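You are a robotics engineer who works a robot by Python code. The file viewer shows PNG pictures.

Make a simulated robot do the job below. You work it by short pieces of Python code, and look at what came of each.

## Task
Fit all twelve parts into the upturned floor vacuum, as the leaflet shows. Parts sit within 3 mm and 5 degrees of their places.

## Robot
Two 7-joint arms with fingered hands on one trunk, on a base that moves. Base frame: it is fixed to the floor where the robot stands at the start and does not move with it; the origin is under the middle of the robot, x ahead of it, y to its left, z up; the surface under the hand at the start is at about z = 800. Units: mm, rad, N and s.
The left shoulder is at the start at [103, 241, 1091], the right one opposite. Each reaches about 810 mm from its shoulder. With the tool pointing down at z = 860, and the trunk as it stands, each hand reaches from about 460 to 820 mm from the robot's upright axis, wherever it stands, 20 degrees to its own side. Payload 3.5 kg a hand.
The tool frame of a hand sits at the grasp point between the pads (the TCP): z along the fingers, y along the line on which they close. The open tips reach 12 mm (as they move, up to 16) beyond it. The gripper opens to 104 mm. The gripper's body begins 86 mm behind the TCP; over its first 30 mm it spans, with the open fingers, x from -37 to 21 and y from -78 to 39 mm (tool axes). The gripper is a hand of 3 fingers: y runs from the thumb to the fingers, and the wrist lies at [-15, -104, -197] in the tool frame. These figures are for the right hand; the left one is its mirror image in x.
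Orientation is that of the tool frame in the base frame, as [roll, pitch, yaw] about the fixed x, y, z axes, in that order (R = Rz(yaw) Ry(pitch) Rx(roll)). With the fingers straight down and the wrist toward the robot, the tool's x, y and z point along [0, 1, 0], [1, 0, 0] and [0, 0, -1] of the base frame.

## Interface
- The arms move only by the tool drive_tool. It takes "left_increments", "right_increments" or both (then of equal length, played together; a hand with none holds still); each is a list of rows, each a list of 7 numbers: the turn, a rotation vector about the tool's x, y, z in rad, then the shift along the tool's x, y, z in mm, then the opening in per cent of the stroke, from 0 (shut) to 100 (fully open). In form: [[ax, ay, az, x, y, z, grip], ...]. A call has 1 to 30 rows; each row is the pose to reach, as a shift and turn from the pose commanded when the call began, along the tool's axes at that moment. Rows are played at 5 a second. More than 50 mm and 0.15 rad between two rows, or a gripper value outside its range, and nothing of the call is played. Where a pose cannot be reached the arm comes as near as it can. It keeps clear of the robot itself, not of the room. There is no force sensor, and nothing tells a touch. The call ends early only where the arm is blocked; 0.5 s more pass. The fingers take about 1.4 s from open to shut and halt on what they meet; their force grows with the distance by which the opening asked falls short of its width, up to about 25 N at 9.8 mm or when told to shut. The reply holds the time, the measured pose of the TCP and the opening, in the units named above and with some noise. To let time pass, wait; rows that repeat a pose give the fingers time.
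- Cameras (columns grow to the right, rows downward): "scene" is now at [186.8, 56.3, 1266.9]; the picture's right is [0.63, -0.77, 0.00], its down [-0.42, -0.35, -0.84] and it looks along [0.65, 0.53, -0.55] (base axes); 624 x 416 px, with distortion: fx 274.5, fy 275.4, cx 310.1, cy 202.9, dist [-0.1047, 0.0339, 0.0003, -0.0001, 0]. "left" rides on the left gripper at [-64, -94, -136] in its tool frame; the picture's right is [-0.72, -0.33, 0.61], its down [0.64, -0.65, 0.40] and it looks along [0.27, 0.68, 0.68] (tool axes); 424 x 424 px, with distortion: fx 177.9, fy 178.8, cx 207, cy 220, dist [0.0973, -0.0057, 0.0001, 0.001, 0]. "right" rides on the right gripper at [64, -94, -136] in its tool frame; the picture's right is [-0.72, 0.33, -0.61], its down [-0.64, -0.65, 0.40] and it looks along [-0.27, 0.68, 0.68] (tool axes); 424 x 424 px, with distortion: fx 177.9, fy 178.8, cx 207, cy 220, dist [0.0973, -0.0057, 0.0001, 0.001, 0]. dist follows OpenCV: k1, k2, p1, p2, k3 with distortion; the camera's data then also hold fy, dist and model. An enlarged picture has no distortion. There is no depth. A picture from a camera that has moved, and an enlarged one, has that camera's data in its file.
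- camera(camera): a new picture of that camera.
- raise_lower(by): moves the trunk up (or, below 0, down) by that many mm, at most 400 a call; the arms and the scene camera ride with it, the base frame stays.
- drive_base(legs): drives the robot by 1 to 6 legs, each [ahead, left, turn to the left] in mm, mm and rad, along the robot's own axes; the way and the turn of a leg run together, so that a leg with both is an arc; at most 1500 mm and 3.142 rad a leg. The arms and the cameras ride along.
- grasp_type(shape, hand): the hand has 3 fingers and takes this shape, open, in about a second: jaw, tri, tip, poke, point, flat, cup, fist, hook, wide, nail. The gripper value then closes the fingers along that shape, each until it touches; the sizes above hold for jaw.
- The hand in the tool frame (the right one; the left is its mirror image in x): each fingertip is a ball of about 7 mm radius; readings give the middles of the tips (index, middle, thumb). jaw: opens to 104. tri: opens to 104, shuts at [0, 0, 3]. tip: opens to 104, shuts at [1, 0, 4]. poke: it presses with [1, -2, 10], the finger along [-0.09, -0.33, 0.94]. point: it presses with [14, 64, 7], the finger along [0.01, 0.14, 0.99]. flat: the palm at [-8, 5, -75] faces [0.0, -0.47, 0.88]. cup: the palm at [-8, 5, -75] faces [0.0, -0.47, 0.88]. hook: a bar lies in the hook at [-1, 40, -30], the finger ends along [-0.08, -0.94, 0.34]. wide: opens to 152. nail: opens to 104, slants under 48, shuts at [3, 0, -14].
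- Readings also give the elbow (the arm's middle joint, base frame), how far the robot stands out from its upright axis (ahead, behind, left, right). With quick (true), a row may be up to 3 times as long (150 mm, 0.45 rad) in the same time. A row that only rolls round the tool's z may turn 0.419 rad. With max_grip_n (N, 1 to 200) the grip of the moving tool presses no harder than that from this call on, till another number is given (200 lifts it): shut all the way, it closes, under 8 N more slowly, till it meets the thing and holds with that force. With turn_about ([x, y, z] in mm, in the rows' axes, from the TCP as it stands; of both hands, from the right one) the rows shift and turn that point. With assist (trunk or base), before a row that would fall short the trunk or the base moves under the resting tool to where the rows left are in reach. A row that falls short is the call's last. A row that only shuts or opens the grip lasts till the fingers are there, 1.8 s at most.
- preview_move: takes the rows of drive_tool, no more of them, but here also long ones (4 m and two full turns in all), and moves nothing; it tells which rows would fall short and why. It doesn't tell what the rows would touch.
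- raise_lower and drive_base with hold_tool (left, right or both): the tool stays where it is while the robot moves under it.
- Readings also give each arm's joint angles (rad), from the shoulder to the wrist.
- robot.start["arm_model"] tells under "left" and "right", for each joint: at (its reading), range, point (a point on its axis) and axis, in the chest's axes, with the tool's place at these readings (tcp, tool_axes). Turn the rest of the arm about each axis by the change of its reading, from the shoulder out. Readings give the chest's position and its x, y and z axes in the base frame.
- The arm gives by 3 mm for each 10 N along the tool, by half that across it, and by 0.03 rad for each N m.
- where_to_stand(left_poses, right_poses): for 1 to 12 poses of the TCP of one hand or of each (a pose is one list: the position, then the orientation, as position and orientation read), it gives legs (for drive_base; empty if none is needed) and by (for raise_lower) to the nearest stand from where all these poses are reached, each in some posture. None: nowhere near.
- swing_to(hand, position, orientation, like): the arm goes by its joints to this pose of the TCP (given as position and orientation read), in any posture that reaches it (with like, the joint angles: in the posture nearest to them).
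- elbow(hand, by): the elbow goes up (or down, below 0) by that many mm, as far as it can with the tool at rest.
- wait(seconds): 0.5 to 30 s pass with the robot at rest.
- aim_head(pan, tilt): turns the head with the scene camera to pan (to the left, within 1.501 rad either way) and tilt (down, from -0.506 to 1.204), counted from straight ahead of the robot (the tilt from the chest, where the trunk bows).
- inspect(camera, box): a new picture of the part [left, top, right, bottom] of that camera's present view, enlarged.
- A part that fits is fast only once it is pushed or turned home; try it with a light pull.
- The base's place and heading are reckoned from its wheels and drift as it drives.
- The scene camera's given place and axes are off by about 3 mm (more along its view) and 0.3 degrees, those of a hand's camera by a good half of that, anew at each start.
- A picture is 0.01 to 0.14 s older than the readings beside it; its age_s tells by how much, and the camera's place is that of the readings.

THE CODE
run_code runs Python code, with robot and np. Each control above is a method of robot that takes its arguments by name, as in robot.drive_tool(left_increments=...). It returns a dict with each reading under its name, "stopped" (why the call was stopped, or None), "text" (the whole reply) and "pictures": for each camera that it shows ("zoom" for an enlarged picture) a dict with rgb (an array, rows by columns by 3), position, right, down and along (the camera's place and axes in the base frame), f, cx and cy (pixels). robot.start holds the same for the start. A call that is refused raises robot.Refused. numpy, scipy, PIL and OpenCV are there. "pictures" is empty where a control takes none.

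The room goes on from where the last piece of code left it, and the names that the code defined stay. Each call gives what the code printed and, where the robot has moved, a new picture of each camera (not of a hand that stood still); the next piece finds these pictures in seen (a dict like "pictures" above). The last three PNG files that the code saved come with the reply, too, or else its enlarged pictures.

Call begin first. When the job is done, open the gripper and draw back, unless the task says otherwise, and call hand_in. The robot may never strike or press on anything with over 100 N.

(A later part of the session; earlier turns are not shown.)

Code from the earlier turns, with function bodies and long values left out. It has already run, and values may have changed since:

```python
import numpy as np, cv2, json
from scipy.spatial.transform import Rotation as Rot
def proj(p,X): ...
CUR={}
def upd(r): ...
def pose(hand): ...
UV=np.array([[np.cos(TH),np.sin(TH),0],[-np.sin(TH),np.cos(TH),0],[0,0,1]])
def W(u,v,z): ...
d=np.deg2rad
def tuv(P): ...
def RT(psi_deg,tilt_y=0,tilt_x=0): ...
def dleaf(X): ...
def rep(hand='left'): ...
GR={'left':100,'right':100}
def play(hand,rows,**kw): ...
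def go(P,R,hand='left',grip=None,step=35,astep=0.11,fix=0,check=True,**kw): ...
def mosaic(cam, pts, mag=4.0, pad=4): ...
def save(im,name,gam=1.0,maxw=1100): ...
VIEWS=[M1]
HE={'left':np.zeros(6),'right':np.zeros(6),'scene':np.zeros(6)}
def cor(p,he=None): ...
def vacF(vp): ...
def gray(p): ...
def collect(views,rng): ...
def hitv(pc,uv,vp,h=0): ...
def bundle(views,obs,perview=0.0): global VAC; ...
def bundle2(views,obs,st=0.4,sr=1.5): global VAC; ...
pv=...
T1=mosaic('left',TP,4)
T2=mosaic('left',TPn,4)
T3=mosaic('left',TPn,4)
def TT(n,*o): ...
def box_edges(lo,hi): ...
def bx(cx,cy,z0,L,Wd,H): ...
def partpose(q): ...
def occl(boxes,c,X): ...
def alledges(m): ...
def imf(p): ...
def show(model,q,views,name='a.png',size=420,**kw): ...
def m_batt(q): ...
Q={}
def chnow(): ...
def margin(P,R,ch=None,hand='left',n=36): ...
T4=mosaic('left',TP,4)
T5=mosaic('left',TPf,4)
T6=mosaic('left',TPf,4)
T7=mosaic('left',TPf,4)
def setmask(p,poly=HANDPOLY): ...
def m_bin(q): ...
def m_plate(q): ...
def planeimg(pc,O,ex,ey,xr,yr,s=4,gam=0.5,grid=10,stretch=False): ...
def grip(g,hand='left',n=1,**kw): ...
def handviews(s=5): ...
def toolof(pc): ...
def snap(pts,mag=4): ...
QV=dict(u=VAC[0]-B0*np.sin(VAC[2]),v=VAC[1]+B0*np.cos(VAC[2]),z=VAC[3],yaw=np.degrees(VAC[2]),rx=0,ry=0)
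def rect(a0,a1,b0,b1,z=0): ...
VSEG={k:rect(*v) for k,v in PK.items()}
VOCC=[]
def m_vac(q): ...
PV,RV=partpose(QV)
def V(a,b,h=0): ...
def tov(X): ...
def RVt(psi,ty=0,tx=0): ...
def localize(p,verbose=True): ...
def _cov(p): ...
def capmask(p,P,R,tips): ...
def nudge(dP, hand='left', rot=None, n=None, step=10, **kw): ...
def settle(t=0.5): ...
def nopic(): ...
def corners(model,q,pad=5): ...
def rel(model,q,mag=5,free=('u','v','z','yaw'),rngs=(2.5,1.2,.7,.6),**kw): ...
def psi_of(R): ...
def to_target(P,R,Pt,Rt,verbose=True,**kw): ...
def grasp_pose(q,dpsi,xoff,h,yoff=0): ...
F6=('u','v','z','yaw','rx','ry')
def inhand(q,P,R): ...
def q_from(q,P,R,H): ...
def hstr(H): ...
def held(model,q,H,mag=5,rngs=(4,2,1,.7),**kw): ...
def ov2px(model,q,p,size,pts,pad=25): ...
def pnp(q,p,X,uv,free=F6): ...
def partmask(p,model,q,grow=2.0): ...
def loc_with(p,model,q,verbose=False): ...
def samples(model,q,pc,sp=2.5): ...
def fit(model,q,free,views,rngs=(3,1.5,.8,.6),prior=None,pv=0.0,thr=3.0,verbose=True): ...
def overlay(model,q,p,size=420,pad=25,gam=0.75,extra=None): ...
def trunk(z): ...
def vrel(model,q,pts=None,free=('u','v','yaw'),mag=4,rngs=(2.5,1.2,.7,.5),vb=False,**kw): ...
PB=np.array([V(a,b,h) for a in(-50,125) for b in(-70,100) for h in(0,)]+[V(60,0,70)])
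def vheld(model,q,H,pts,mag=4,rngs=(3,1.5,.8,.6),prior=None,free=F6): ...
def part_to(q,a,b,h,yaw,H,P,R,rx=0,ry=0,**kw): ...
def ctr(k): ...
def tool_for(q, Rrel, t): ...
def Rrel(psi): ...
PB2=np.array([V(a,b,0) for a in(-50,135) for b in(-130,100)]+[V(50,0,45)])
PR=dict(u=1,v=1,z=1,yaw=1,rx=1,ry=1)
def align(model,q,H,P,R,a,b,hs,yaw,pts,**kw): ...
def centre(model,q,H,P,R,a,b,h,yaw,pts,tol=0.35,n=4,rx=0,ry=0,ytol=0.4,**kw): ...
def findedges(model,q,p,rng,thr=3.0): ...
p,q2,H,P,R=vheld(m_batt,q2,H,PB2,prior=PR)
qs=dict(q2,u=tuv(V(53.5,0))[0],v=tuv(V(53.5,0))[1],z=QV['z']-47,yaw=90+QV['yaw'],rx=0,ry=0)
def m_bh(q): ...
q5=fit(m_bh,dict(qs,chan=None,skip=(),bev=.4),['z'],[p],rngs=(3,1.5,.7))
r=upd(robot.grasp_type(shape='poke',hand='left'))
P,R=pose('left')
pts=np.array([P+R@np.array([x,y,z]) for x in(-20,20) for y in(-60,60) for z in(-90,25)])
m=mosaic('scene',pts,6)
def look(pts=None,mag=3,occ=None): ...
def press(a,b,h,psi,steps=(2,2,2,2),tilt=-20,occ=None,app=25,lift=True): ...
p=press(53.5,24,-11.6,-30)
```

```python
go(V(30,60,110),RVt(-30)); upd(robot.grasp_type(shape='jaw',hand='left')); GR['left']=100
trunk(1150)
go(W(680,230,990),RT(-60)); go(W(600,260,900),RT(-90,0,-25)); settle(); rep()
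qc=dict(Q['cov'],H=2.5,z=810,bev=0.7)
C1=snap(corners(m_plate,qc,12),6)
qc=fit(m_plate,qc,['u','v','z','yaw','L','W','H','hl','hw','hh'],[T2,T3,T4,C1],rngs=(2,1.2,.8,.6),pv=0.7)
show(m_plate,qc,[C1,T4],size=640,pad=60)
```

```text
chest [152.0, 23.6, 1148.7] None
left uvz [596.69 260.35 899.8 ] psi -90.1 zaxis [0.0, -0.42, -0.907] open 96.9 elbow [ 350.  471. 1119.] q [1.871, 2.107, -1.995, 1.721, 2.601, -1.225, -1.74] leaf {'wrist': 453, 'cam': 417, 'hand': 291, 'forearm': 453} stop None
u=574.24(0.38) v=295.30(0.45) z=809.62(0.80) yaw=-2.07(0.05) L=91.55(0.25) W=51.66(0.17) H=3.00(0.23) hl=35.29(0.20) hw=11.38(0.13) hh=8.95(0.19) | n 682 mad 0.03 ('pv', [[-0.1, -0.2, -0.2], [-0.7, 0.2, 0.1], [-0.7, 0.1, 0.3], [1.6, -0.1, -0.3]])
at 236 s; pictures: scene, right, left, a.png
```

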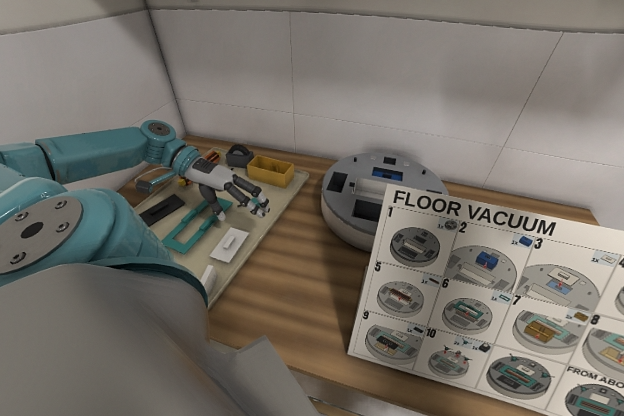

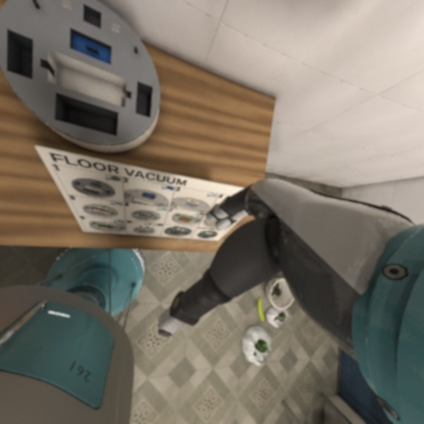

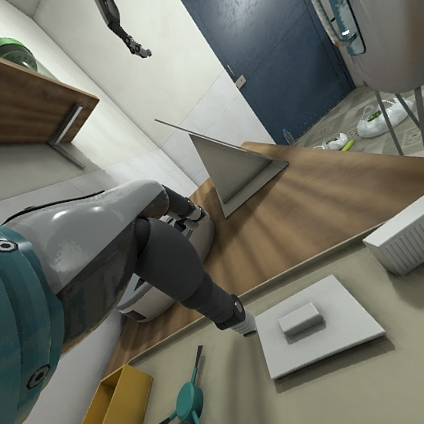

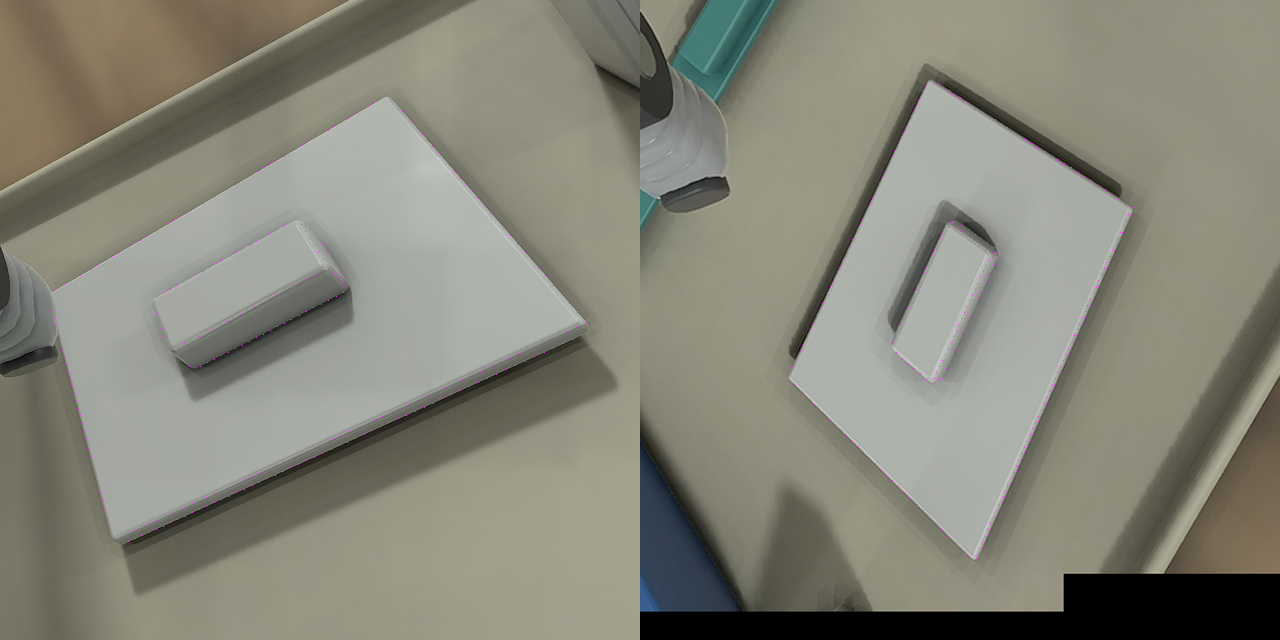

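```python
qc.update(L=91.6,W=51.7,H=3.0,hl=35.3,hw=11.4,hh=9.0); Q['cov']=qc
def inpart(q,P): Pp,Rp=partpose(q); return Rp.T@(P-Pp)
grip(22)
Pt,Rt=grasp_pose(qc,-90,1.5,3+55); go(Pt,Rt); Pt,Rt=grasp_pose(qc,-90,1.5,3+32); go(Pt,Rt); rep()
PRt=dict(u=1.5,v=1.5,z=1.5,yaw=1)
p,q2,P,R=rel(m_plate,qc,prior=PRt); Pt,Rt=grasp_pose(q2,-90,1.5,3+15.5); to_target(P,R,Pt,Rt,step=6)
p,q2,P,R=rel(m_plate,qc,prior=PRt); print(inpart(q2,P),CUR['left_fingertips']); Pt,Rt=grasp_pose(q2,-90,1.5,3+13.5); to_target(P,R,Pt,Rt,step=6)
for i in range(4):
    p,q2,P,R=rel(m_plate,qc,prior=PRt,verbose=False); print(i,inpart(q2,P),CUR['left_opening'],CUR['left_fingertips'])
    if i<3: nudge([0,0,-1])
show(m_plate,q2,[p],size=600)
```

```text
left uvz [573.4  295.73 844.3 ] psi -92.2 zaxis [-0.006, -0.002, -1.0] open 22.9 elbow [ 347.  472. 1155.] q [1.63, 2.101, -1.887, 1.906, 2.204, -1.03, -1.545] leaf {'wrist': 414, 'cam': 407, 'hand': 328, 'forearm': 414} stop None
u=574.96(0.08) v=293.81(0.14) z=810.79(0.26) yaw=-1.97(0.10) | n 142 mad 0.01 
move [  0.42  -1.38 -15.86] rot deg [ 0.08 -0.28  0.05]
u=573.85(0.08) v=295.00(0.16) z=808.72(0.28) yaw=-1.95(0.11) | n 122 mad 0.01 
[-1.13 -0.12 18.35] [[-5.5, 19.4, 3.9], [11.0, 17.7, 3.8], [0.5, -18.5, 2.1]]
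move [-0.37  0.13 -1.85] rot deg [-0.1   0.14  0.05]
0 [-1.53 -0.45 16.77] 22.9 [[-5.5, 19.4, 3.9], [11.0, 17.7, 3.8], [0.5, -18.5, 2.1]]
1 [-2.49 -0.83 15.83] 22.9 [[-5.5, 19.4, 3.9], [11.0, 17.7, 3.8], [0.5, -18.5, 2.1]]
2 [-2.49 -0.82 15.63] 23.0 [[-5.5, 19.4, 3.9], [11.0, 17.7, 3.8], [0.5, -18.5, 2.1]]
3 [-2.47 -0.7  15.52] 23.7 [[-5.5, 19.4, 3.9], [11.0, 17.7, 3.8], [0.5, -18.5, 2.1]]
at 248 s; pictures: scene, left, a.png
```

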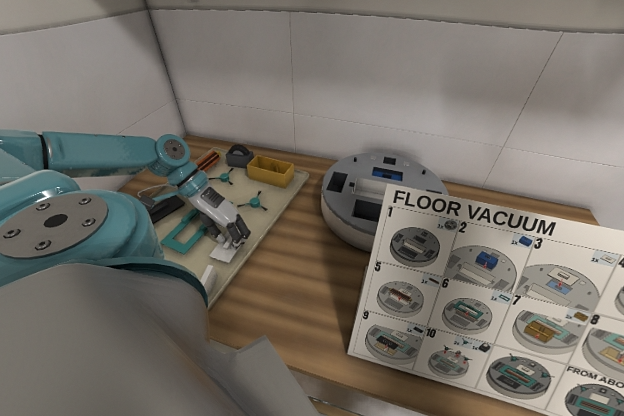

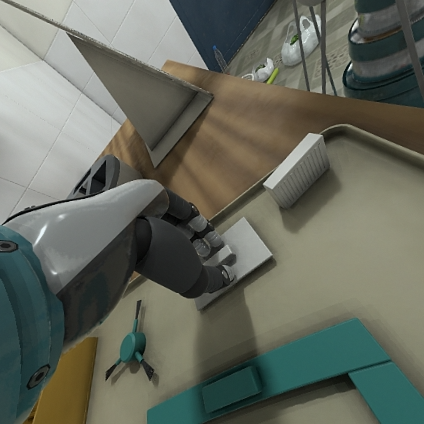

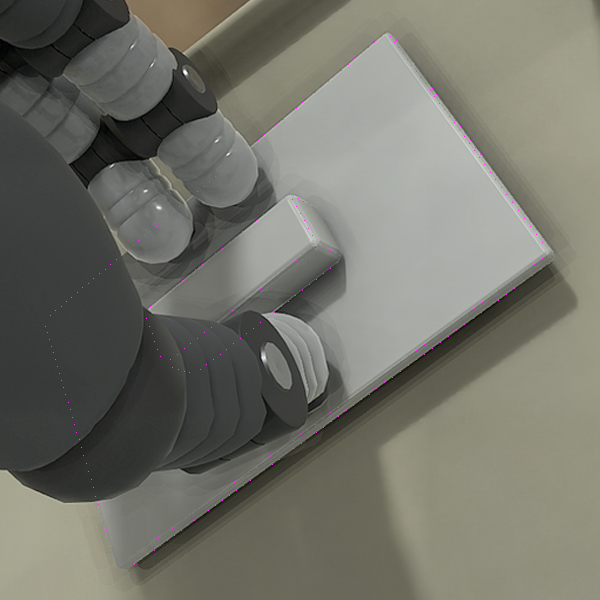

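```python
nudge([0,0,1.0],rot=R[:,0]*d(-2))
grip(0,max_grip_n=6)
p,q2,P,R=rel(m_plate,q2,prior=PRt); H=inhand(q2,P,R); print(hstr(H),CUR['left_opening'],CUR['left_fingertips'])
nudge([0,0,10],step=4)
p,q2,H=held(m_plate,q2,H,rngs=(3,1.5,.7))
for s in(1,-1): nudge(W(25*s,0,0),step=12)
p,q2,H=held(m_plate,q2,H,rngs=(3,1.5,.7))
show(m_plate,q2,[p],size=600)
```

```text
u=574.03(0.09) v=291.43(0.17) z=809.87(0.28) yaw=-2.18(0.11) | n 106 mad 0.01 
[ 2.47  0.56 16.29] [-177.88    0.12    0.17] 7.4 [[-6.3, 10.8, 3.7], [10.5, 11.5, 3.9], [-0.3, -10.9, 3.1]]
u=575.50(0.12) v=291.08(0.29) z=816.95(0.40) yaw=-2.28(0.25) rx=-0.65(0.48) ry=-1.54(0.52) | n 107 mad 0.01 
in hand [ 3.12  0.85 16.65] [-178.45    1.66    0.25] 6.1 [[-6.3, 12.1, 4.0], [11.0, 13.2, 3.2], [-0.3, -10.9, 3.1]]
u=576.08(0.13) v=292.14(0.29) z=817.58(0.40) yaw=-4.28(0.24) rx=0.31(0.46) ry=-0.47(0.49) | n 107 mad 0.01 
in hand [ 2.86  0.83 17.07] [-177.53    0.5     2.28] 5.9 [[-6.6, 10.9, 3.5], [11.5, 13.6, 4.1], [-0.3, -10.9, 3.1]]
at 254 s; pictures: scene, left, a.png
```

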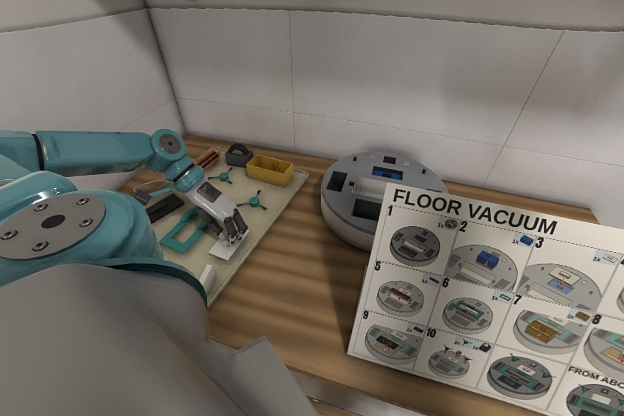

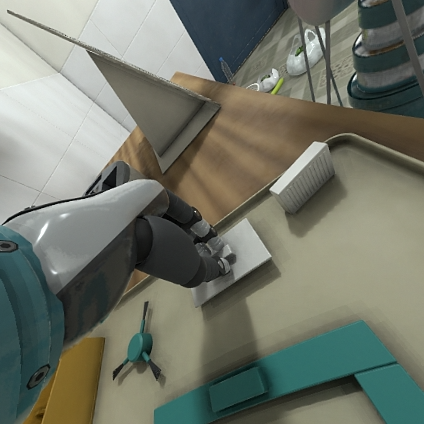

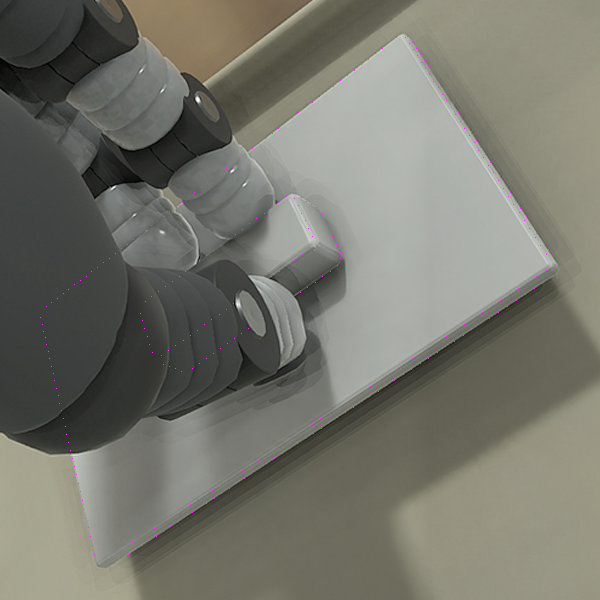

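```python
nudge([0,0,-8.5],step=4); grip(22)
p,q2,P,R=rel(m_plate,dict(q2,z=809.7,rx=0,ry=0),prior=dict(u=3,v=3,z=1.5,yaw=3),rngs=(4,2.5,1.2,.7))
Pt,Rt=grasp_pose(q2,-90,2,3+11.5); Rt=Rt@Rot.from_euler('x',d(-2)).as_matrix(); to_target(P,R,Pt,Rt,step=2)
grip(0,max_grip_n=3)
p,q2,P,R=rel(m_plate,q2,prior=PRt); H=inhand(q2,P,R); print(CUR['t'],hstr(H),CUR['left_opening'],CUR['left_fingertips'])
nudge([0,0,6],step=3)
for i in range(4):
    p,q2,H=held(m_plate,q2,H,rngs=(3,1.5,.7),verbose=False); print(CUR['t'],q2['z'])
    if H[0][2]>18: break
    for s in(1,-1): nudge(W(20*s,0,0),step=10)
show(m_plate,q2,[p],size=500)
```

```text
u=573.17(0.11) v=295.16(0.20) z=809.71(0.33) yaw=-5.25(0.15) | n 113 mad 0.14 
move [ 0.8   1.28 -2.09] rot deg [ 0.02 -0.14 -3.31]
u=575.21(0.08) v=292.91(0.16) z=808.67(0.26) yaw=-5.27(0.11) | n 110 mad 0.01 
259.6 [ 2.03  0.83 17.05] [-178.19    0.05   -0.18] 2.4 [[-6.9, 12.0, 5.0], [11.8, 12.4, 5.1], [0.1, -11.4, 4.2]]
in hand [ 2.45 -0.16 16.56] [-178.51    0.02    1.53] 5.7 [[-6.0, 10.7, 5.5], [11.5, 11.3, 4.8], [0.2, -12.1, 3.4]]
261.1 812.8648433024221
in hand [ 2.45 -0.18 16.56] [-178.47    0.03    1.61] 5.8 [[-6.0, 10.7, 5.5], [11.5, 11.3, 4.8], [0.2, -12.1, 3.4]]
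263.2 814.9920051537013
in hand [ 2.39 -0.1  17.2 ] [-178.54    1.86    0.79] 2.7 [[-7.0, 11.2, 4.7], [11.5, 11.3, 4.8], [-0.1, -12.1, 4.2]]
265.4 812.7134764044991
in hand [ 2.64 -0.1  17.2 ] [-178.33    1.89    1.74] 2.8 [[-7.0, 11.2, 4.7], [11.5, 11.3, 4.8], [-0.1, -12.1, 4.2]]
267.5 812.7623112508642
at 269 s; pictures: scene, left, a.png
```

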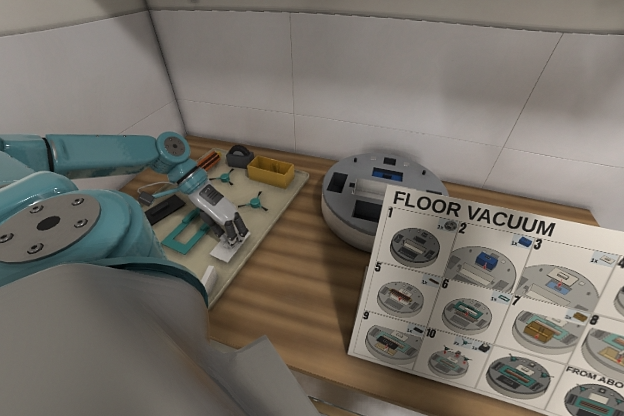

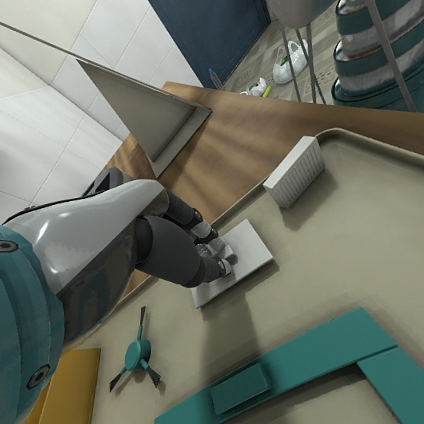

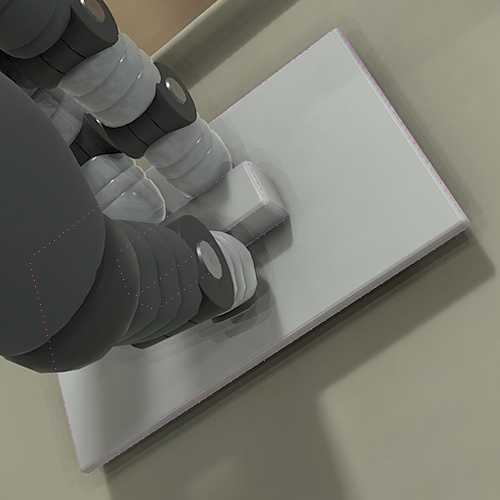

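```python
def path(wps,hand='left',**kw):
    P0,R0=pose(hand); rows=[]; Pa,Ra=P0,R0
    for P,R,step in wps:
        rv=Rot.from_matrix(Ra.T@R).as_rotvec(); n=int(max(1,np.ceil(np.linalg.norm(P-Pa)/step),np.ceil(np.linalg.norm(rv)/0.11)))
        for k in range(1,n+1):
            Pk=Pa+(P-Pa)*k/n; Rk=Ra@Rot.from_rotvec(rv*k/n).as_matrix()
            rows.append(list(map(float,Rot.from_matrix(R0.T@Rk).as_rotvec()))+list(map(float,R0.T@(Pk-P0)))+[float(GR[hand])])
        Pa,Ra=P,R
    assert len(rows)<=30,len(rows)
    t=robot.preview_move(**{hand+'_increments':rows})['text']
    if 'every row is in reach' not in t: raise RuntimeError(t)
    return play(hand,rows,**kw)
def tool_at(a,b,h,yaw,H,rx=0,ry=0):
    Rp=UV.T@Rot.from_euler('xyz',np.radians([rx,ry,yaw+QV['yaw']])).as_matrix(); Rt=Rp@H[1].T; return V(a,b,h)-Rt@H[0],Rt
P0,R0=pose('left'); Pe,Re=tool_at(53.5,0,18,90,H)
path([(P0+[0,0,16],R0,8),(P0+[0,0,95],R0,20),(Pe+[0,0,15],Re,28),(Pe,Re,8)]); rep()
VSEG_ALL=dict(VSEG)
p,q2,H,P,R=vheld(m_plate,q2,H,PB,prior=PR); print(CUR['left_fingertips'])
show(m_plate,q2,[p],size=600,pad=50,extra=(m_vac,QV))
```

```text
left uvz [873.57 -20.57 909.  ] psi 2.4 zaxis [0.032, -0.033, -0.999] open 3.5 elbow [ 597.  225. 1104.] q [1.529, 0.845, -1.372, 1.319, 0.812, -1.251, 1.208] leaf {'wrist': 188, 'cam': 198, 'hand': 188, 'forearm': 160} stop None
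part abh [52.96  2.77 18.73] yaw 87.88 rx -0.05 ry 0.19 n 231 105 mad 0.02 | tcp [52.51  0.21 36.19] | H [ 3.13 -0.02 17.37] [-178.07    1.59    4.13] open 3.5
[[-6.3, 9.8, 4.7], [10.7, 13.1, 4.1], [1.2, -12.5, 4.1]]
at 275 s; pictures: scene, left, a.png
```

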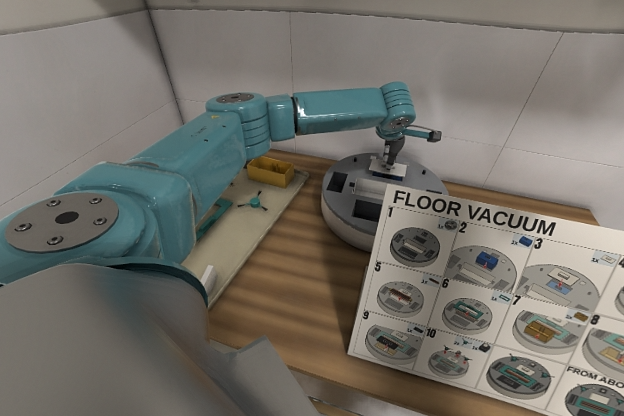

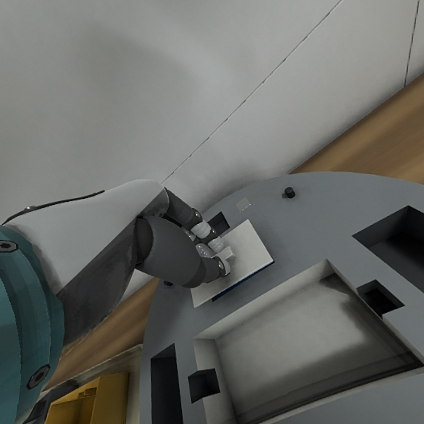

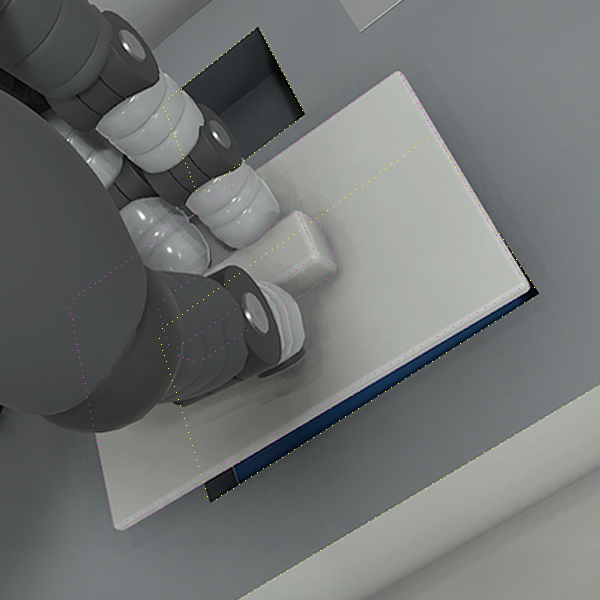

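```python
p,q2,H,P,R,ok=centre(m_plate,q2,H,P,R,*ctr('batt'),7.5,90,PB,tol=0.45,ytol=0.6,n=3)
print(ok)
if ok:
    nudge([0,0,-7.5],step=2)
    p,q2,H,P,R=vheld(m_plate,q2,H,PB,prior=PR)
show(m_plate,q2,[p],size=600,pad=50,extra=(m_vac,QV))
```

```text
part abh [54.05  0.03  7.5 ] yaw 90.95 rx -0.96 ry 0.72 n 215 105 mad 0.01 | tcp [53.55 -2.06 24.51] | H [ 2.5   0.12 16.96] [-179.13    0.71    2.96] open 4.4
part abh [53.47 -0.14  8.01] yaw 90.17 rx -0.02 ry 0.21 n 219 104 mad 0.01 | tcp [53.22 -2.38 25.04] | H [ 2.5   0.14 16.99] [-179.2     0.69    2.95] open 4.4
True
part abh [54.07 -0.31 -0.11] yaw 90.02 rx -0.06 ry 0.04 n 210 103 mad 0.01 | tcp [53.7  -2.74 17.05] | H [ 2.67  0.27 17.13] [-179.24    0.8     3.12] open 4.4
at 280 s; pictures: scene, left, a.png
```

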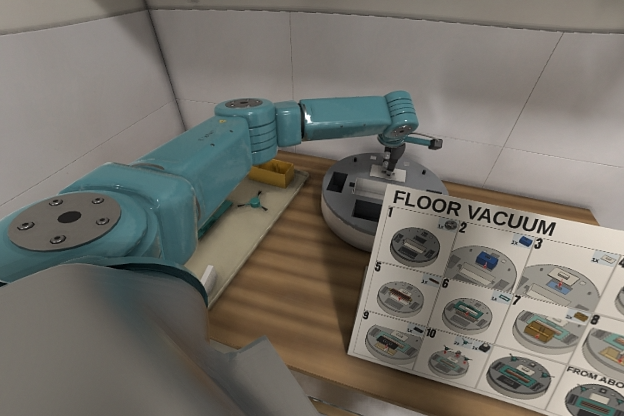

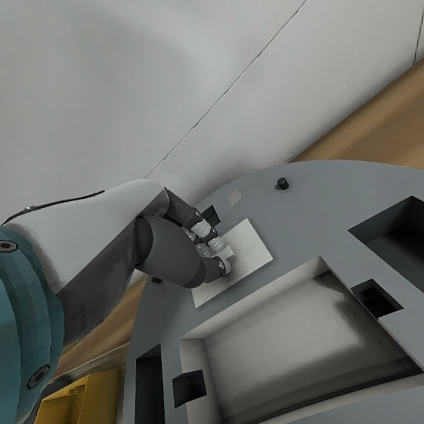

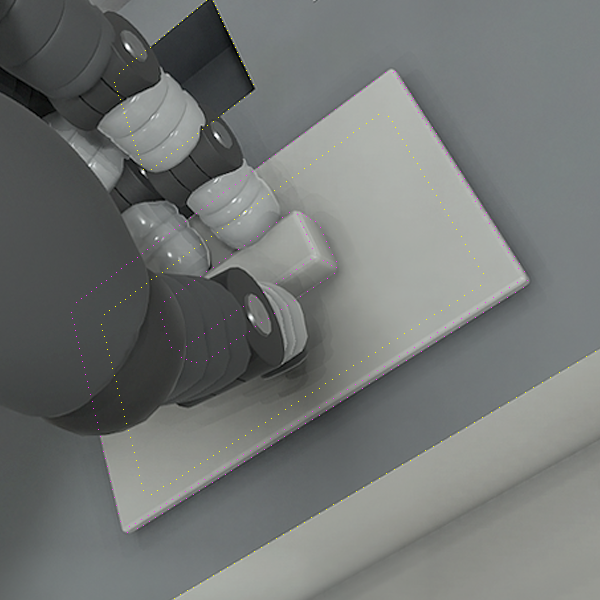

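```python
grip(22); nudge([0,0,30]); VSEG.pop('batt',None)
def seat(model,q,pts,name='',free=F6,**kw):
    p,q2,P,R=vrel(model,q,pts,free=free,prior=dict(rx=1,ry=1),verbose=False,**kw)
    print(name,'seat abh',tov(partpose(q2)[0]),'yaw %.2f rx %.2f ry %.2f'%(q2['yaw']-QV['yaw'],q2['rx'],q2['ry']),'n',fit.n,'mad %.2f'%fit.mad); return p,q2
grip(60); go(V(60,25,70),RVt(-20))
p,qcs=seat(m_plate,q2,PB,'before')
def poke_on():
    upd(robot.grasp_type(shape='poke',hand='left')); GR['left']=100; settle(1.0)
def jaw_on():
    upd(robot.grasp_type(shape='jaw',hand='left')); GR['left']=100
poke_on()
press(53.5,0,12,-30,steps=(3,3,2),occ=(m_plate,qcs))
go(V(60,25,70),RVt(-20)); jaw_on(); grip(60)
p,qcs=seat(m_plate,q2,PB,'after')
show(m_plate,qcs,[p],size=600,pad=50)
```

```text
before seat abh [54.11 -0.65 -0.99] yaw 89.96 rx 0.58 ry 0.00 n 176 mad 0.02
tip [53.4   0.56 22.62] n 190
over 0 tcp sink -0.55 tip [52.75 -0.8  19.55] finger [-2.   1.2  3.7] n 196
over 3 tcp sink 1.46 tip [51.81 -1.29 17.58] finger [-2.7  0.2  3.3] n 198
over 6 tcp sink 1.05 tip [52.05 -1.05 17.71] finger [-2.8  0.2  3.6] n 198
over 8 tcp sink 1.28 tip [52.22  0.24 17.28] finger [-1.7 -0.4  3.6] n 196
after seat abh [53.97 -0.06 -0.69] yaw 89.96 rx 0.58 ry 0.04 n 180 mad 0.02
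at 302 s; pictures: scene, left, a.png
```

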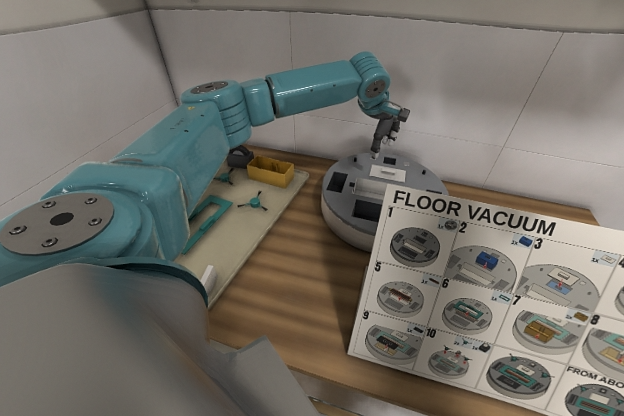

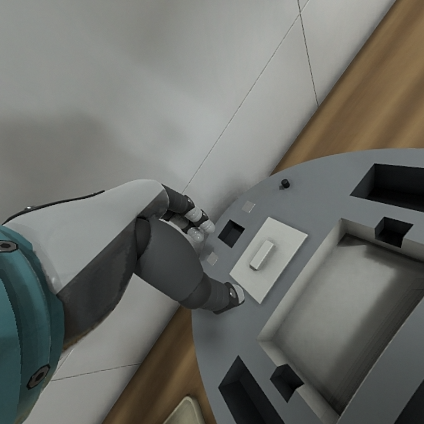

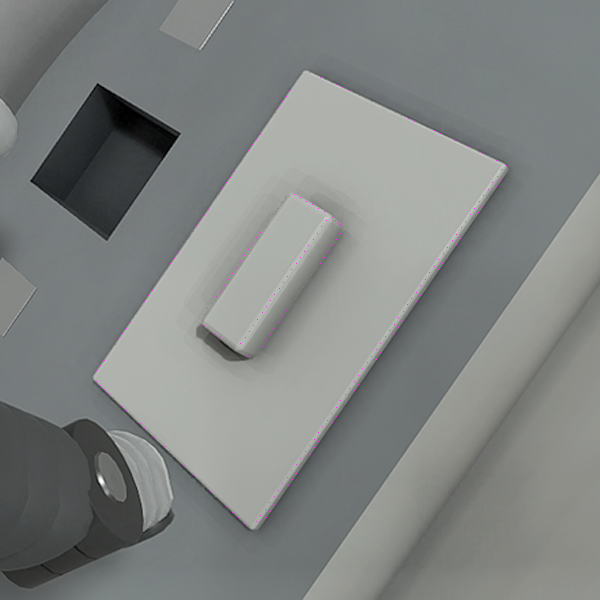

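```python
grip(22)
Pt,Rt=grasp_pose(qcs,-90,2,3+25); go(Pt,Rt)
p,q2,P,R=vrel(m_plate,qcs,PB,free=None)
Pt,Rt=grasp_pose(qcs,-90,2,3+12.2); Rt=Rt@Rot.from_euler('x',d(-2)).as_matrix(); to_target(P,R,Pt,Rt,step=4)
grip(0,max_grip_n=3); p,q2=seat(m_plate,qcs,PB,'pinched'); print(tov(toolof(p['pc'])[0]),CUR['left_opening'])
nudge([0,0,3],step=1.5); p,q2=seat(m_plate,qcs,PB,'pulled',rngs=(4,2.5,1.2,.7)); print(tov(toolof(p['pc'])[0]),CUR['left_opening'],CUR['left_fingertips'])
show(m_plate,q2,[p],size=500,pad=50)
```

```text
move [ -0.29  -0.55 -13.19] rot deg [-0.09 -1.74 -0.  ]
pinched seat abh [54.03  0.29 -0.64] yaw 90.00 rx 0.26 ry -0.00 n 107 mad 0.01
[51.54 -2.78 15.97] 6.7
pulled seat abh [54.05  0.29 -0.64] yaw 90.00 rx 0.26 ry -0.01 n 109 mad 0.01
[51.57 -2.76 16.56] 6.6 [[-5.3, 13.3, 4.5], [10.8, 14.4, 4.5], [-0.1, -10.7, 3.9]]
at 309 s; pictures: scene, left, a.png
```

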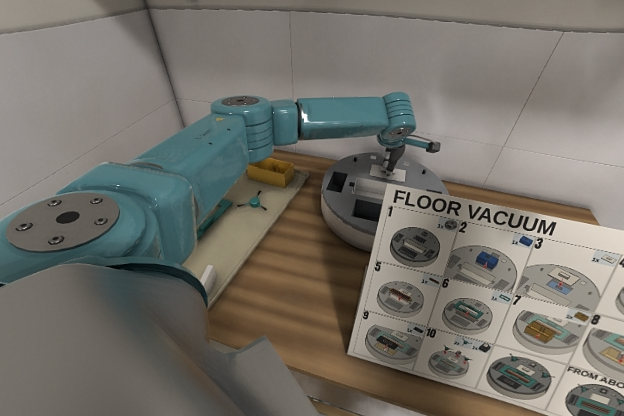

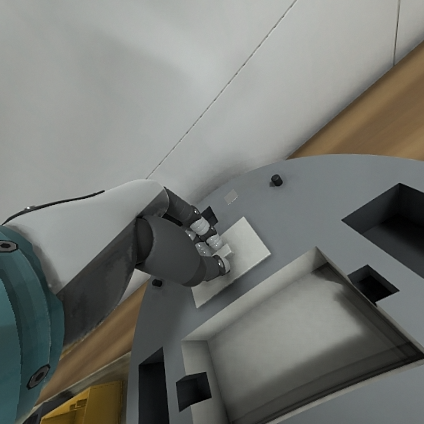

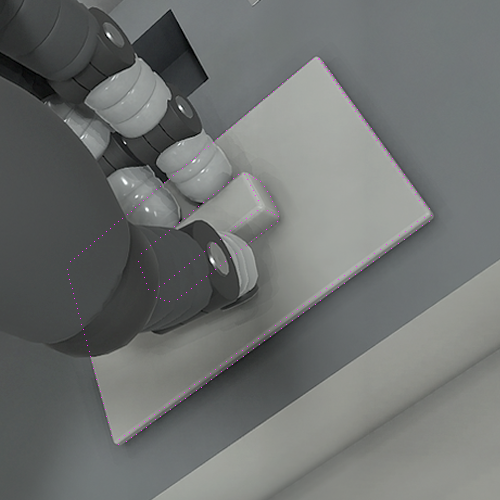

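```python
nudge([0,0,2],step=1); p,q2=seat(m_plate,qcs,PB,'pulled',rngs=(4,2.5,1.2,.7)); print(tov(toolof(p['pc'])[0]),CUR['left_opening'],CUR['left_fingertips'])
grip(25); nudge([0,0,40]); grip(60)
p,qcs=seat(m_plate,qcs,PB,'released')
show(m_plate,qcs,[p],size=400,pad=50)
```

```text
pulled seat abh [54.05  0.3  -0.65] yaw 89.98 rx 0.28 ry 0.06 n 111 mad 0.01
[51.41 -2.91 20.72] 7.0 [[-6.5, 10.0, 3.0], [11.3, 12.1, 4.2], [0.2, -6.3, 1.7]]
released seat abh [54.12  0.31 -1.  ] yaw 89.99 rx 0.32 ry -0.06 n 136 mad 0.01
at 314 s; pictures: scene, left, a.png
```

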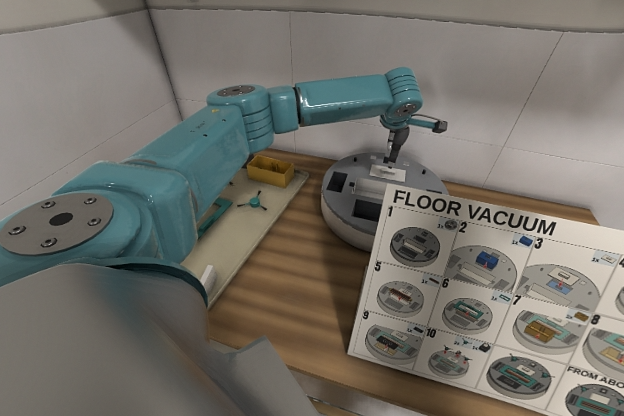

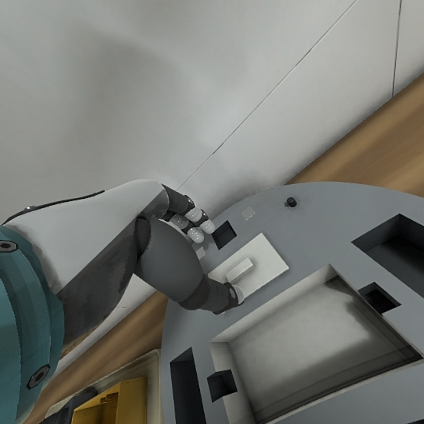

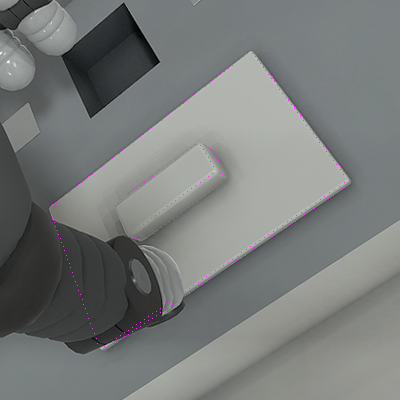

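```python
def m_sq(q): return {'boxes':[],'segs':rect(q['a0'],q['a1'],q['b0'],q['b1'],q['h'])}
for p_,l in zip(VIEWS,[cor(p_,HE['left']+e) for p_,e in zip(VIEWS,pv)]):
    p_['loc']={k:l[k] for k in('f','cx','cy','position','right','down','along','cam')}; setmask(p_)
for nm,b0,b1 in[('sqL',39,55),('sqR',-55,-39)]:
    qq=fit(m_sq,dict(QV,a0=109.5,a1=125.5,b0=b0,b1=b1,h=0.4),['a0','a1','b0','b1'],VIEWS,rngs=(2,1,.6),thr=4)
    VSEG[nm]=rect(qq['a0'],qq['a1'],qq['b0'],qq['b1'],0.4)
VBOX={'cov':bx(54.05,0.2,-0.7,51.7,91.6,3)}; QV['bev']=0.7
VOCC[:]=[bx(54.05,0.2,2.3,11.4,35.3,9)]
def m_vac(q): return {'boxes':list(VBOX.values()),'segs':[s for v in VSEG.values() for s in v],'occ':VOCC}
def m_wheel(q): return {'boxes':[bx(0,0,0,q['L'],q['W'],q['H'])],'occ':[bx(0,0,q['H'],64,22,13),bx(0,0,q['H'],42,22,24)]}
Q['w2']=dict(u=873,v=432,z=804,yaw=95,L=77.6,W=36.1,H=44,bev=1.0)
Q['w1']=dict(u=505,v=545,z=804.5,yaw=75,L=77.6,W=36.1,H=44,bev=1.0)
save(np.hstack([overlay(m_wheel,Q['w2'],p_,400,pad=50) for p_ in(T4,T5,T6)]),'a.png',maxw=1300)
save(np.hstack([overlay(m_wheel,Q['w1'],p_,500,pad=80) for p_ in(T3,T4)]),'b.png',maxw=1300)
```

```text
a0=109.98(0.12) a1=126.14(0.09) b0=38.72(0.07) b1=54.66(0.08) | n 154 mad 0.03 
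a0=109.80(0.12) a1=126.13(0.10) b0=-54.73(0.08) b1=-38.98(0.10) | n 140 mad 0.06
at 314 s; pictures: a.png, b.png
```

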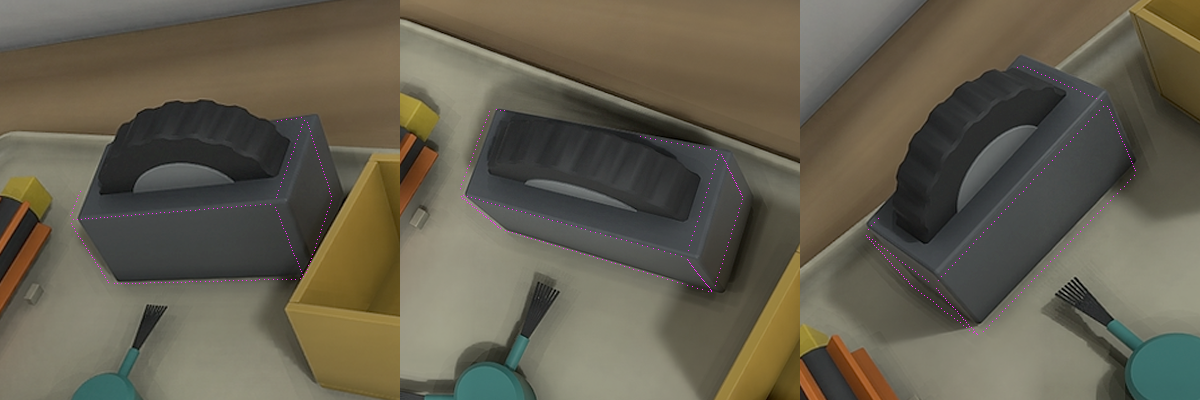

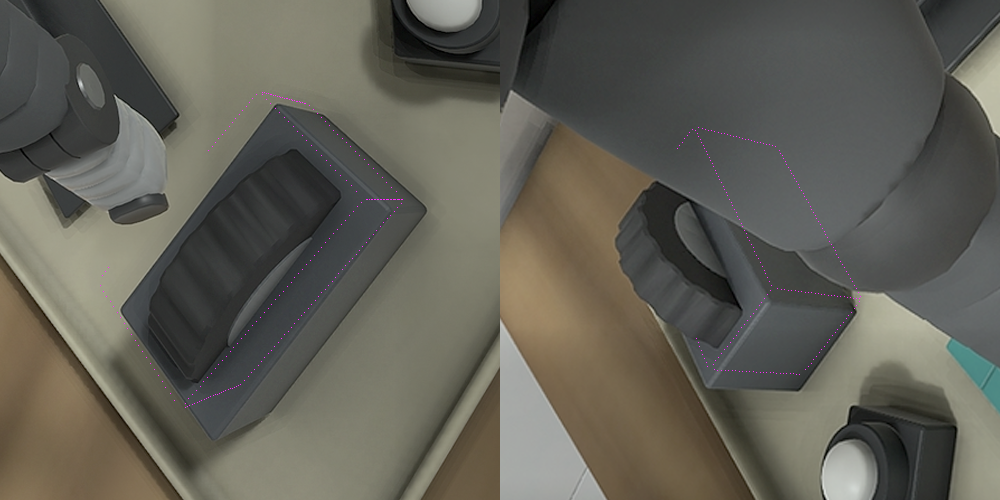

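```python
Q['w2']=fit(m_wheel,dict(Q['w2'],u=874.5,v=429,yaw=94),['u','v','z','yaw','L','W','H'],[T1,T4,T5,T6,T7],rngs=(3,2,1.2,.8,.6),pv=.7)
Q['w1']=fit(m_wheel,dict(Q['w2'],u=499.5,v=545,z=804.6,yaw=73.5),['u','v','yaw'],[T3,T4],rngs=(5,3,2,1.2,.8,.6),pv=.7)
save(np.hstack([overlay(m_wheel,Q['w2'],p_,360,pad=50) for p_ in(T4,T5,T6)]+[overlay(m_wheel,Q['w1'],T3,360,pad=50)]),'a.png',maxw=1500)
Pp,Rp=partpose(Q['w2'])
save(np.hstack([planeimg(dict(T4['pc'],rgb=T4['rgb']),Pp+Rp[:,1]*9,-Rp[:,0],Rp[:,2],(-45,45),(30,85),6,.5,5),planeimg(dict(T6['pc'],rgb=T6['rgb']),Pp+Rp[:,1]*9,-Rp[:,0],Rp[:,2],(-45,45),(30,85),6,.5,5)]),'b.png')
Pp,Rp=partpose(Q['w1'])
save(np.hstack([planeimg(dict(T3['pc'],rgb=T3['rgb']),Pp+Rp[:,2]*z,-Rp[:,0],-Rp[:,1],(-45,45),(-25,25),6,.5,5) for z in(Q['w1']['H'],Q['w1']['H']+22)]),'c.png')
```

```text
u=875.30(0.63) v=429.33(0.36) z=804.43(1.00) yaw=95.35(0.08) L=78.20(0.24) W=36.36(0.17) H=43.47(0.23) | n 517 mad 0.05 ('pv', [[0.6, -1.1, -0.1], [-0.2, 0.7, 0.9], [0.9, 0.3, -0.7], [-1.0, 0.1, 0.1], [-0.4, -0.1, -0.2]])
u=498.40(0.53) v=544.26(0.55) yaw=77.81(0.09) | n 195 mad 0.07 ('pv', [[0.8, -0.1, -0.5], [-0.8, 0.1, 0.6]])
at 314 s; pictures: a.png, b.png, c.png
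```

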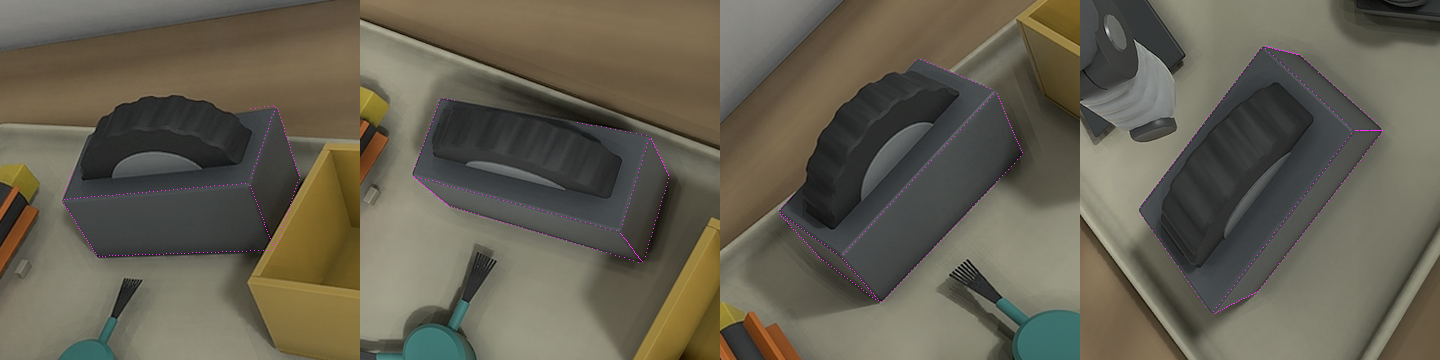

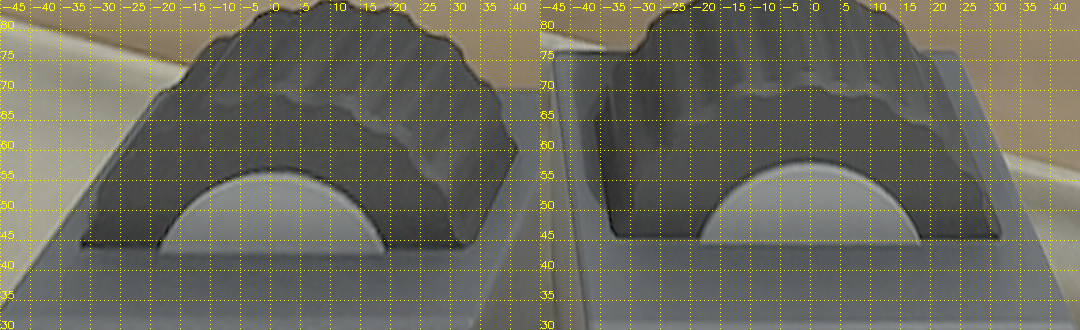

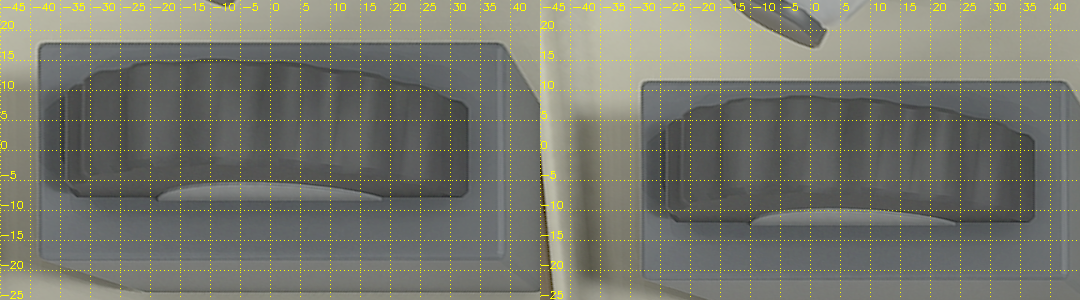

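```python
_fe=findedges
def findedges(model,q,p,rng,thr=3.0):
    out=_fe(model,q,p,rng,thr)
    if p.get('avoid') is None or model is m_vac or q.get('chan') is not None: return out
    res=[]
    for i,pts,pxmm,off in out:
        k=~p['avoid'][pts[:,1].round().astype(int),pts[:,0].round().astype(int)]
        if k.any(): res.append((i,pts[k],pxmm,off))
    return res
def set_avoid(p,w=5):
    m=np.zeros(p['rgb'].shape[:2],np.uint8)
    for e in alledges(m_vac(QV)):
        ab=proj(p['loc'],[V(*e[0]),V(*e[1])])
        if ab.min()>-5000: cv2.line(m,tuple(int(round(x)) for x in ab[0]),tuple(int(round(x)) for x in ab[1]),1,w)
    p['avoid']=m>0
def loc_with(p,model,q,verbose=False):
    p['mask']=partmask(p,model,q); r=localize(p,verbose); p['mask']=p['hmask']; set_avoid(p); return r
def m_wheel(q): return {'boxes':[bx(0,0,0,q['L'],q['W'],q['H'])],'occ':[bx(0,0,q['H'],67,19,9),bx(0,0,q['H'],58,19,18),bx(0,0,q['H'],40,19,27)]}
for k in('w1','w2'): Q[k].update(L=77.9,W=36.2,H=43.5)
def approach(model,q,dpsi,xoff,h,opening,hi=50,mid=18,yoff=0,via=None):
    grip(opening,max_grip_n=200)
    Pt,Rt=grasp_pose(q,dpsi,xoff,h+hi,yoff)
    P0,R0=pose('left')
    if via is not None: go(*via)
    go(Pt,Rt); rep()
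    p,q2,P,R=rel(model,q,prior=PRt,rngs=(3,2,1.2,.7)); Pt,Rt=grasp_pose(q2,dpsi,xoff,h+mid,yoff); to_target(P,R,Pt,Rt,step=10)
    p,q2,P,R=rel(model,q2,prior=PRt); Pt,Rt=grasp_pose(q2,dpsi,xoff,h,yoff); to_target(P,R,Pt,Rt,step=6)
    p,q2,P,R=rel(model,q2,prior=PRt); print('tcp in part',inpart(q2,P),'dpsi %.2f'%(psi_of(R)-q2['yaw']),CUR['left_opening'],CUR['left_fingertips']); rep()
    return p,q2,P,R
go(V(40,100,120),RVt(-10))
p,q2,P,R=approach(m_wheel,Q['w2'],-90,1.5,58.5,32,hi=60)
show(m_wheel,q2,[p],size=560,pad=50)
```

```text
left uvz [876.93 428.87 920.4 ] psi 4.8 zaxis [0.002, -0.004, -1.0] open 33.6 elbow [ 496.  406. 1143.] q [1.361, 1.569, -1.319, 0.986, 1.573, -0.815, 0.117] leaf {'wrist': 492, 'cam': 427, 'hand': 492, 'forearm': 433} stop None
u=876.20(0.11) v=428.89(0.10) z=806.23(0.35) yaw=95.33(0.13) | n 108 mad 0.02 
move [ -1.69  -1.83 -38.83] rot deg [-0.05  0.13  0.59]
u=873.41(0.14) v=428.44(0.10) z=805.09(0.41) yaw=95.31(0.15) | n 101 mad 0.02 
move [ -1.44  -1.84 -18.9 ] rot deg [-0.02  0.11  0.08]
u=874.91(0.14) v=427.98(0.10) z=804.86(0.39) yaw=95.39(0.16) | n 97 mad 0.01 
tcp in part [-3.79  0.25 60.25] dpsi -89.65 33.6 [[-6.3, 23.3, 4.4], [11.6, 23.9, 3.2], [-0.4, -24.3, 2.8]]
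left uvz [876.08 424.13 864.8 ] psi 5.8 zaxis [-0.001, 0.003, -1.0] open 33.6 elbow [ 502.  402. 1135.] q [1.241, 1.532, -1.398, 0.976, 1.637, -0.644, 0.171] leaf {'wrist': 482, 'cam': 425, 'hand': 482, 'forearm': 426} stop None
at 323 s; pictures: scene, left, a.png
```

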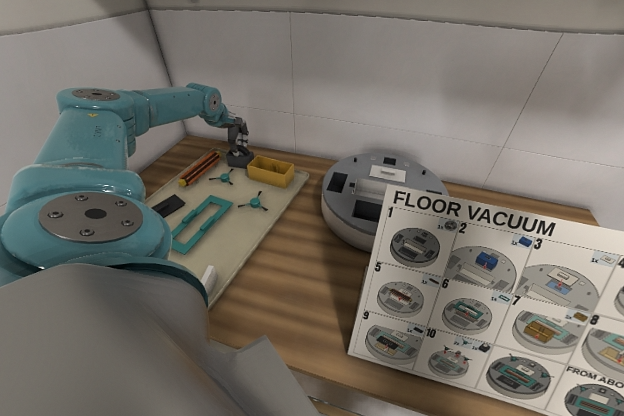

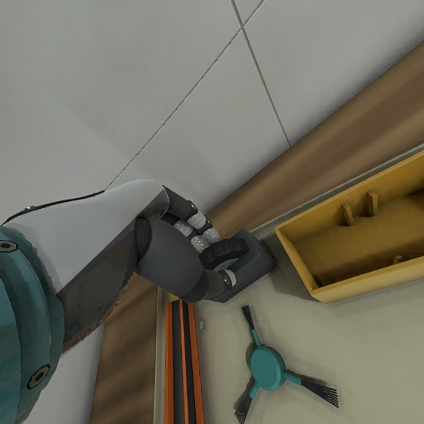

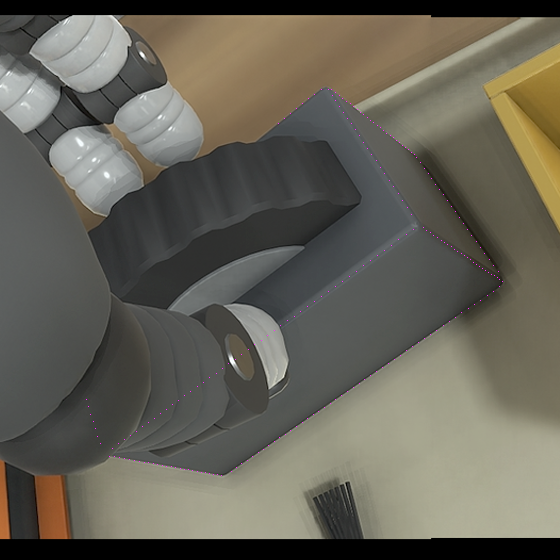

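```python
Pt,Rt=grasp_pose(q2,-90,1.0,58); to_target(P,R,Pt,Rt)
grip(9); p,q2,P,R=rel(m_wheel,q2,prior=PRt); H=inhand(q2,P,R); print(hstr(H),CUR['left_opening'],CUR['left_fingertips'])
nudge([0,0,15],step=5)
p,q2,H=held(m_wheel,q2,H,rngs=(3,1.5,.7))
nudge([0,0,25],step=8)
p,q2,H=held(m_wheel,q2,H,rngs=(3,1.5,.7))
show(m_wheel,q2,[p],size=500,pad=50)
```

```text
move [-0.01  2.8  -2.25] rot deg [ 0.03  0.1  -0.35]
u=876.19(0.14) v=428.09(0.10) z=805.41(0.38) yaw=94.30(0.15) | n 99 mad 0.01 
[ 0.16 -0.76 58.37] [-179.81    0.02    0.85] 14.6 [[-6.5, 11.3, 2.7], [10.7, 13.0, 2.9], [-1.6, -14.4, 1.8]]
u=874.35(0.15) v=427.60(0.11) z=819.19(0.35) yaw=95.15(0.20) rx=0.64(0.31) ry=0.75(0.30) | n 103 mad 0.02 
in hand [-0.45 -1.36 58.33] [-179.27   -0.83    0.04] 15.4 [[-6.5, 11.3, 2.7], [10.7, 13.0, 2.9], [-1.6, -14.4, 1.8]]
u=873.71(0.15) v=428.67(0.11) z=845.58(0.34) yaw=95.20(0.19) rx=0.65(0.31) ry=0.78(0.29) | n 103 mad 0.01 
in hand [-0.44 -1.4  58.37] [-179.2    -0.79   -0.01] 15.4 [[-6.5, 11.3, 2.7], [10.7, 13.0, 2.9], [-1.6, -14.4, 1.8]]
at 329 s; pictures: scene, left, a.png
```

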